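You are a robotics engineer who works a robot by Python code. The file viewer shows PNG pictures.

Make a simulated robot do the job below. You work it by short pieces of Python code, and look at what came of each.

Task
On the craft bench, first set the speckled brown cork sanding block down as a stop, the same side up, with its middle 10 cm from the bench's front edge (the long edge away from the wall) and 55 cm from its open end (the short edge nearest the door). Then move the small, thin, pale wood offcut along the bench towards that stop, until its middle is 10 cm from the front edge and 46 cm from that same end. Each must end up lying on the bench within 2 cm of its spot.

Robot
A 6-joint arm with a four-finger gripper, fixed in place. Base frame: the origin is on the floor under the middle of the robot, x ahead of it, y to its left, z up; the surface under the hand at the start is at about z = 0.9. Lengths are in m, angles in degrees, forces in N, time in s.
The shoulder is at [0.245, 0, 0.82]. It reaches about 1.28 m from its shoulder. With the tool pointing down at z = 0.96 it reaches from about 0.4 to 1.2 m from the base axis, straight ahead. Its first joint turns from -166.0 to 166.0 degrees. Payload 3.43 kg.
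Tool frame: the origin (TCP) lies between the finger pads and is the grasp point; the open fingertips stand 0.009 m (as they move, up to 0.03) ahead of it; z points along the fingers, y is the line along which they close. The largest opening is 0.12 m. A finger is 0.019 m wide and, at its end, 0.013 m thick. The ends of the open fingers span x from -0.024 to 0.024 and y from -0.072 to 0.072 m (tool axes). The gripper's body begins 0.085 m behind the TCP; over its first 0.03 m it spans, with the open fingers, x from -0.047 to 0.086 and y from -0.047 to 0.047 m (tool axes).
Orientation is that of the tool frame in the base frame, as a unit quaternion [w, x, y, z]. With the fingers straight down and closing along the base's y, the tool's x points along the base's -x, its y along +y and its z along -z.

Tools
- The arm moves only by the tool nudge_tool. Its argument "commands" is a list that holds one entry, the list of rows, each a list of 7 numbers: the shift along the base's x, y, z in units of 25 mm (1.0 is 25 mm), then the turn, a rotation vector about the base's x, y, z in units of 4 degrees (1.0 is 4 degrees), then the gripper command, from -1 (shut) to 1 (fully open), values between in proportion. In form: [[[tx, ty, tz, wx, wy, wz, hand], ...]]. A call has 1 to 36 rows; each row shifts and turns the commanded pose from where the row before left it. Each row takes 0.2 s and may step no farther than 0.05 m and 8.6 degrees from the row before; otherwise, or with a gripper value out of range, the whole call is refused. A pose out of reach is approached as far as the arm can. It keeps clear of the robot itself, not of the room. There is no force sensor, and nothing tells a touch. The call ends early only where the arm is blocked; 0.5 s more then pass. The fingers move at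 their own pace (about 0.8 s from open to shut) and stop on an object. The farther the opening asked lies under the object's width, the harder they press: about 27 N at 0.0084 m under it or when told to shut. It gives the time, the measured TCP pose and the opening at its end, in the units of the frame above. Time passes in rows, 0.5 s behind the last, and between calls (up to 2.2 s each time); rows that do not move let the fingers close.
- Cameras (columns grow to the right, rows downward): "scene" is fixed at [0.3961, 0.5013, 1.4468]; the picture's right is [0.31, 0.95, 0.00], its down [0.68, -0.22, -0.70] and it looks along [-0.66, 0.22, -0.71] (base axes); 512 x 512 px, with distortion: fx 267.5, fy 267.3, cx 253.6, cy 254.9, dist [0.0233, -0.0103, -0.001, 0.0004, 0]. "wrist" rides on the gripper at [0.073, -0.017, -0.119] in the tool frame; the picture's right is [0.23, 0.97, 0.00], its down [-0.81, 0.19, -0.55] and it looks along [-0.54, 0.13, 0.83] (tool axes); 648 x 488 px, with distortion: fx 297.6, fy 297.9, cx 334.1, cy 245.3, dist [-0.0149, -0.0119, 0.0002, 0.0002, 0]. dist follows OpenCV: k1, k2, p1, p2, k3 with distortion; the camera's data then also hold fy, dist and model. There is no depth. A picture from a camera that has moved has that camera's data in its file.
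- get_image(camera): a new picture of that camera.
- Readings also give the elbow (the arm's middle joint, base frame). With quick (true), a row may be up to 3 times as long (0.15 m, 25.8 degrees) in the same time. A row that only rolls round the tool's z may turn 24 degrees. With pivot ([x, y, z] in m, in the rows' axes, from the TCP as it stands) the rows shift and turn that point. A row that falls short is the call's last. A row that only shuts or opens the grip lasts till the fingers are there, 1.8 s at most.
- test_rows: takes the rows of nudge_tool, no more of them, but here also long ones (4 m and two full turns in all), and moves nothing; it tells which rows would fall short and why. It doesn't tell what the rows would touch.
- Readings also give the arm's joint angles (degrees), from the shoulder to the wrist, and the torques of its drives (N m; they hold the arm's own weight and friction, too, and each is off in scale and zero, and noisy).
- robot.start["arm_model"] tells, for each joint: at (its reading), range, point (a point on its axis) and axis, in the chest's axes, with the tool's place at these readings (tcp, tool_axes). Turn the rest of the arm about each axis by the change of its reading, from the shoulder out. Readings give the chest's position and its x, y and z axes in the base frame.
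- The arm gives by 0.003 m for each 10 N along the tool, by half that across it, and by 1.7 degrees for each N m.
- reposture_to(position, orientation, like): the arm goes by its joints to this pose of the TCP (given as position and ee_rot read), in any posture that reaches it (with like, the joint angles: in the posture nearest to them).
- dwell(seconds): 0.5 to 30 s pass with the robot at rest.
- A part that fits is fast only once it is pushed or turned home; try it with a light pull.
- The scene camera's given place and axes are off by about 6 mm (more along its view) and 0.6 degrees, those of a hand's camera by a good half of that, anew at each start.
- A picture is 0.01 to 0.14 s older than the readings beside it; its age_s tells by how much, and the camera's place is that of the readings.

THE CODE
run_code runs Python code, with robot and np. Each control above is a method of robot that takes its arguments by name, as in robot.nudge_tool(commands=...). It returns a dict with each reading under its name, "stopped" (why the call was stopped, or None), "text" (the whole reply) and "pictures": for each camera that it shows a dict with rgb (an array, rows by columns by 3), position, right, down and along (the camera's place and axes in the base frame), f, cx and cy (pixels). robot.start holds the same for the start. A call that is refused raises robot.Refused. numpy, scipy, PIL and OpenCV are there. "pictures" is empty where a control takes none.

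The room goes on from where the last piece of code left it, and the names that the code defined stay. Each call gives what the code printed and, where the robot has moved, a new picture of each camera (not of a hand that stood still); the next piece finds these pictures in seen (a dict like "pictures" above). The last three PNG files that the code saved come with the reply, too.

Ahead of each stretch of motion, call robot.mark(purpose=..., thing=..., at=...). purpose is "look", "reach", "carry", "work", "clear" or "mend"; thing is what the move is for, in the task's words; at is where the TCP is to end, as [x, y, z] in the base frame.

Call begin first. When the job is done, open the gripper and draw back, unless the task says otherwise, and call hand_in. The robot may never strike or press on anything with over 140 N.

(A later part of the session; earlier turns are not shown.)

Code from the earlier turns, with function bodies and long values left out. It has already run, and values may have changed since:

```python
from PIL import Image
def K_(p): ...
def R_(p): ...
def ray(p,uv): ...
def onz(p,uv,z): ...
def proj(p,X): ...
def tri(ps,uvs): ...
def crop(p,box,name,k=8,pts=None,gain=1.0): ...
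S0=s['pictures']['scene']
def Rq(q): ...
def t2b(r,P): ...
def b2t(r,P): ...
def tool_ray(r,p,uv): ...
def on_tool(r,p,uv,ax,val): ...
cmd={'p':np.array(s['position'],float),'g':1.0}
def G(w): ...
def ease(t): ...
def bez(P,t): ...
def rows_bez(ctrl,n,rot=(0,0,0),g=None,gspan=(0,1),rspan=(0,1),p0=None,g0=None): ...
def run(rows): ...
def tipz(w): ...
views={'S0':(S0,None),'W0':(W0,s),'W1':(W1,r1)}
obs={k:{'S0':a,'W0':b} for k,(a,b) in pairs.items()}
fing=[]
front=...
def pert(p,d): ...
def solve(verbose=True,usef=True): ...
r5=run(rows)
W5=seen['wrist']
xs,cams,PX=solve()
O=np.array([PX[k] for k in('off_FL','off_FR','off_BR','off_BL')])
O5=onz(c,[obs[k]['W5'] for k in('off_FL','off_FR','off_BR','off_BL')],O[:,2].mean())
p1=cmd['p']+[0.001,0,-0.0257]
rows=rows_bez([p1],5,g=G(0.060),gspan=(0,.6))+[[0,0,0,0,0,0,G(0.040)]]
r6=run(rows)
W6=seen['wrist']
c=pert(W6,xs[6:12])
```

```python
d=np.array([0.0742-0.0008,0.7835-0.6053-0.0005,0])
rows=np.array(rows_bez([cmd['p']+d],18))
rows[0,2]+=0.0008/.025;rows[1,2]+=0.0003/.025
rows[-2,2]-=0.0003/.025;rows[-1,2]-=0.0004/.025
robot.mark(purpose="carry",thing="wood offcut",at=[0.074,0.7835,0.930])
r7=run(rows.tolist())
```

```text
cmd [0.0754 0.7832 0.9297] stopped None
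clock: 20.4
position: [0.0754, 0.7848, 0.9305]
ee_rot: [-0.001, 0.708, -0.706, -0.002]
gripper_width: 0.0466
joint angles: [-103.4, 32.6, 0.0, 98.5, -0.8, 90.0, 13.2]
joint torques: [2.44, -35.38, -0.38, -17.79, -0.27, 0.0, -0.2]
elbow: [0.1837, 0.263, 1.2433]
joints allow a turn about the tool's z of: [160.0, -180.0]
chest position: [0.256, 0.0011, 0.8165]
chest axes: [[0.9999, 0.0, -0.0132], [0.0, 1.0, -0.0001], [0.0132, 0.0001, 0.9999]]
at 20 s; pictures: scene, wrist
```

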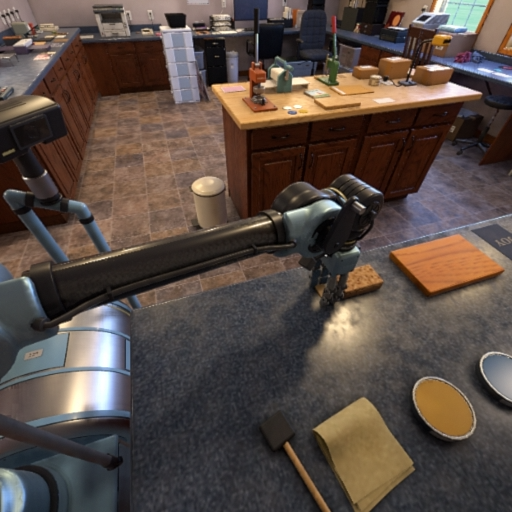

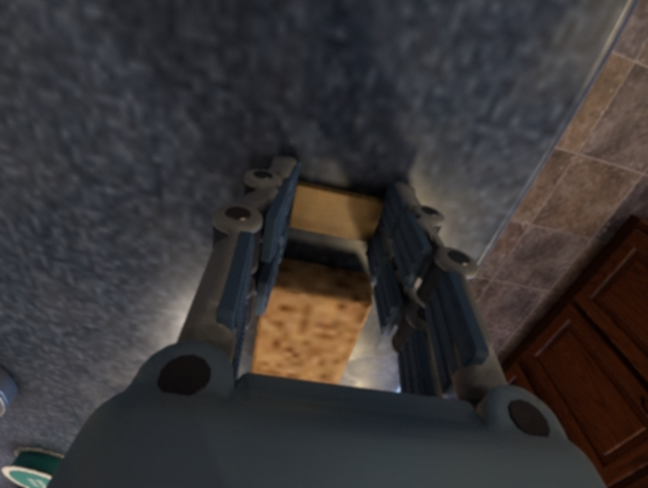

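```python
robot.mark(purpose="clear",thing="wood offcut",at=[0.075,0.755,1.08])
p0=cmd['p'].copy()
rows=[[0,0,0,0,0,0,G(0.058)],[0,0,0,0,0,0,G(0.07)]]
rows+=rows_bez([p0+[0,0,.08],p0+[0,-.03,.15]],9,g=1.0,g0=G(0.07),gspan=(0,.7))
r8=run(rows)
```

```text
cmd [0.0754 0.7532 1.0797] stopped None
clock: 23.5
position: [0.0752, 0.7545, 1.0807]
ee_rot: [0.001, 0.709, -0.706, -0.003]
gripper_width: 0.1177
joint angles: [-103.9, 28.7, 0.0, 81.2, -0.4, 90.0, 13.7]
joint torques: [2.22, -33.0, -1.2, -17.31, -0.26, 0.11, -0.07]
elbow: [0.1859, 0.235, 1.2597]
joints allow a turn about the tool's z of: [160.0, -180.0]
chest position: [0.256, 0.0011, 0.8165]
chest axes: [[0.9999, 0.0, -0.0132], [0.0, 1.0, -0.0001], [0.0132, 0.0001, 0.9999]]
at 24 s; pictures: scene, wrist
```

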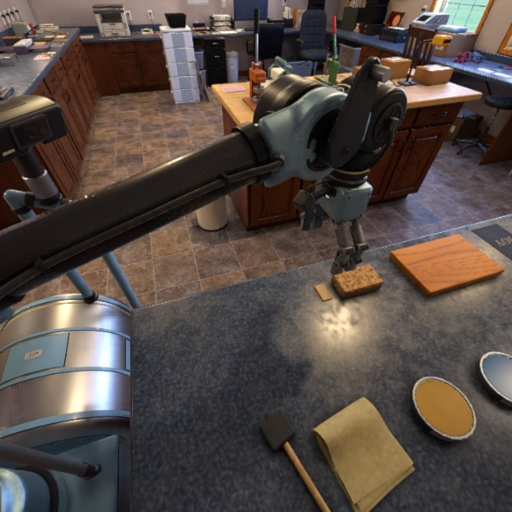

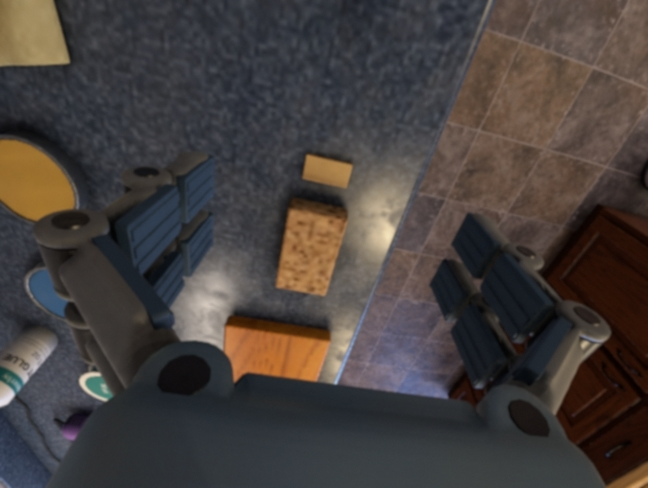

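```python
W8=seen['wrist'];S8=seen['scene']
c=pert(W8,xs[6:12]);cs=pert(S8,xs[:6])
xf,ye=xs[13],xs[14]
o=onz(c,[(305.5,154),(352.5,163.5),(346.5,188),(302,178.5)],.9068)
k=onz(c,[(289,207),(347,216),(325.5,295),(276,288)],.930)
e=onz(c,[(492,3),(446,122),(421,194),(392,250),(340,380)],.899)
print('edge x',e[:,0])
for n,P in(('offcut',o),('block',k)):
    m=P.mean(0);print(n,m,'from front %.3f from end %.3f'%(m[0]-xf,m[1]-ye))
crop(W8,(260,135,450,310),'a.png',6,pts=proj(c,np.r_[o,k,e]),gain=1.2)
crop(S8,(305,255,395,310),'b.png',12,pts=proj(cs,np.r_[o,k]),gain=1.2)
Image.fromarray(np.hstack([S0['rgb'][200:],S8['rgb'][200:]])).save('c.png')
```

```text
edge x [-0.025  -0.0268 -0.0318 -0.0256 -0.029 ]
offcut [0.0741 0.7841 0.9068] from front 0.100 from end 0.461
block [0.0743 0.8739 0.93  ] from front 0.101 from end 0.551
at 24 s; pictures: a.png, b.png, c.png
```

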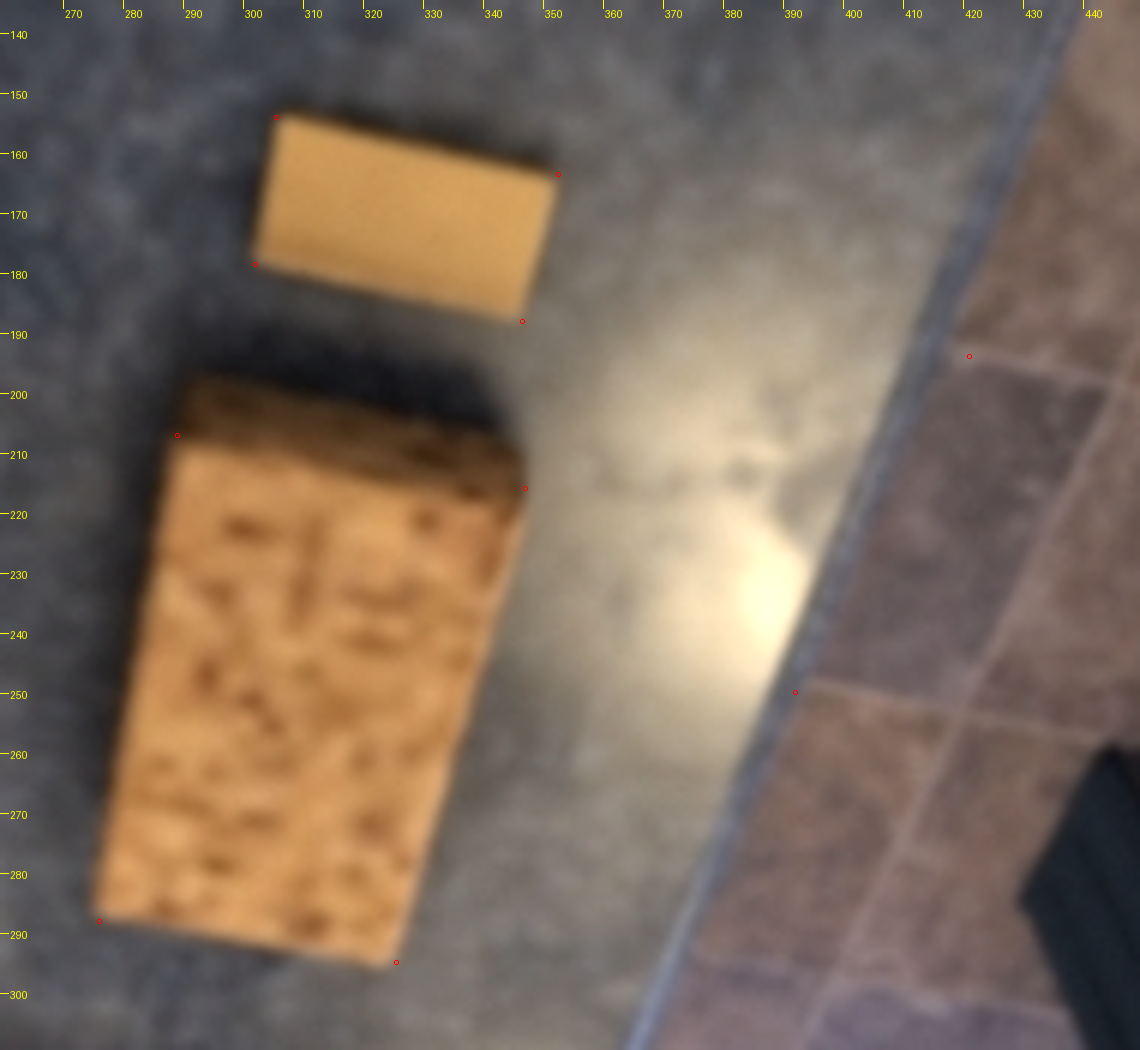

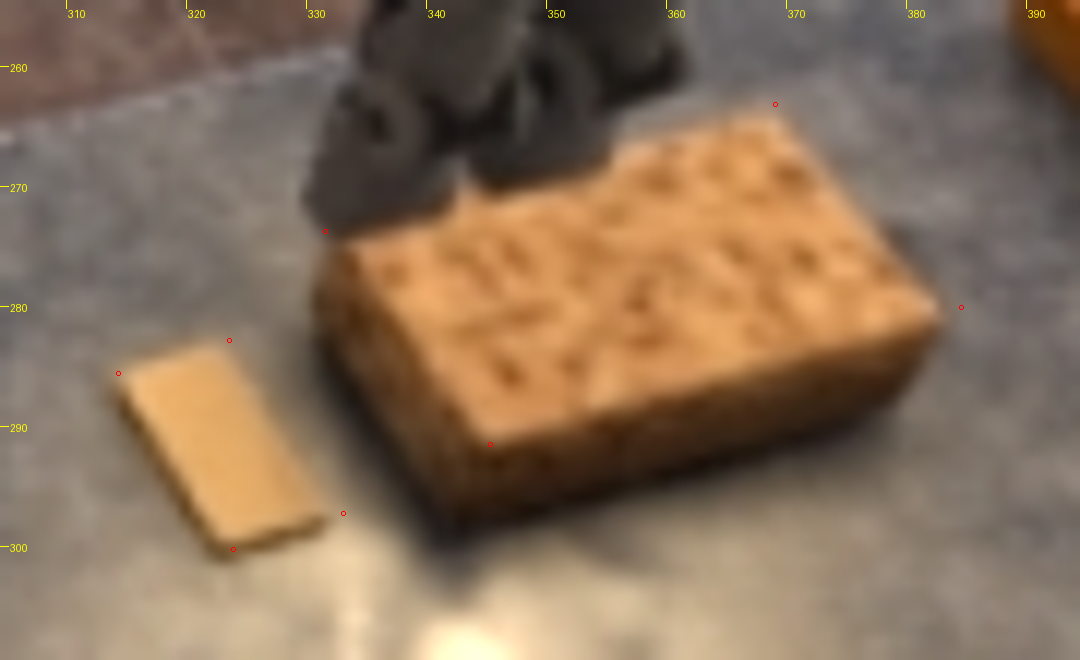

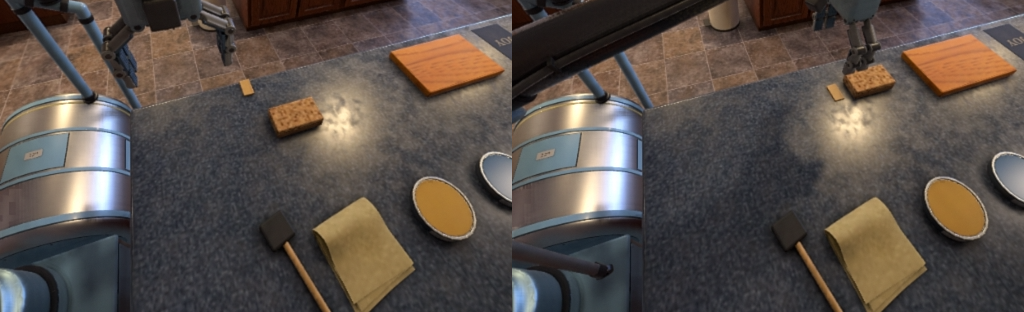

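Request:
hand_in()

```text
Handed in.
```

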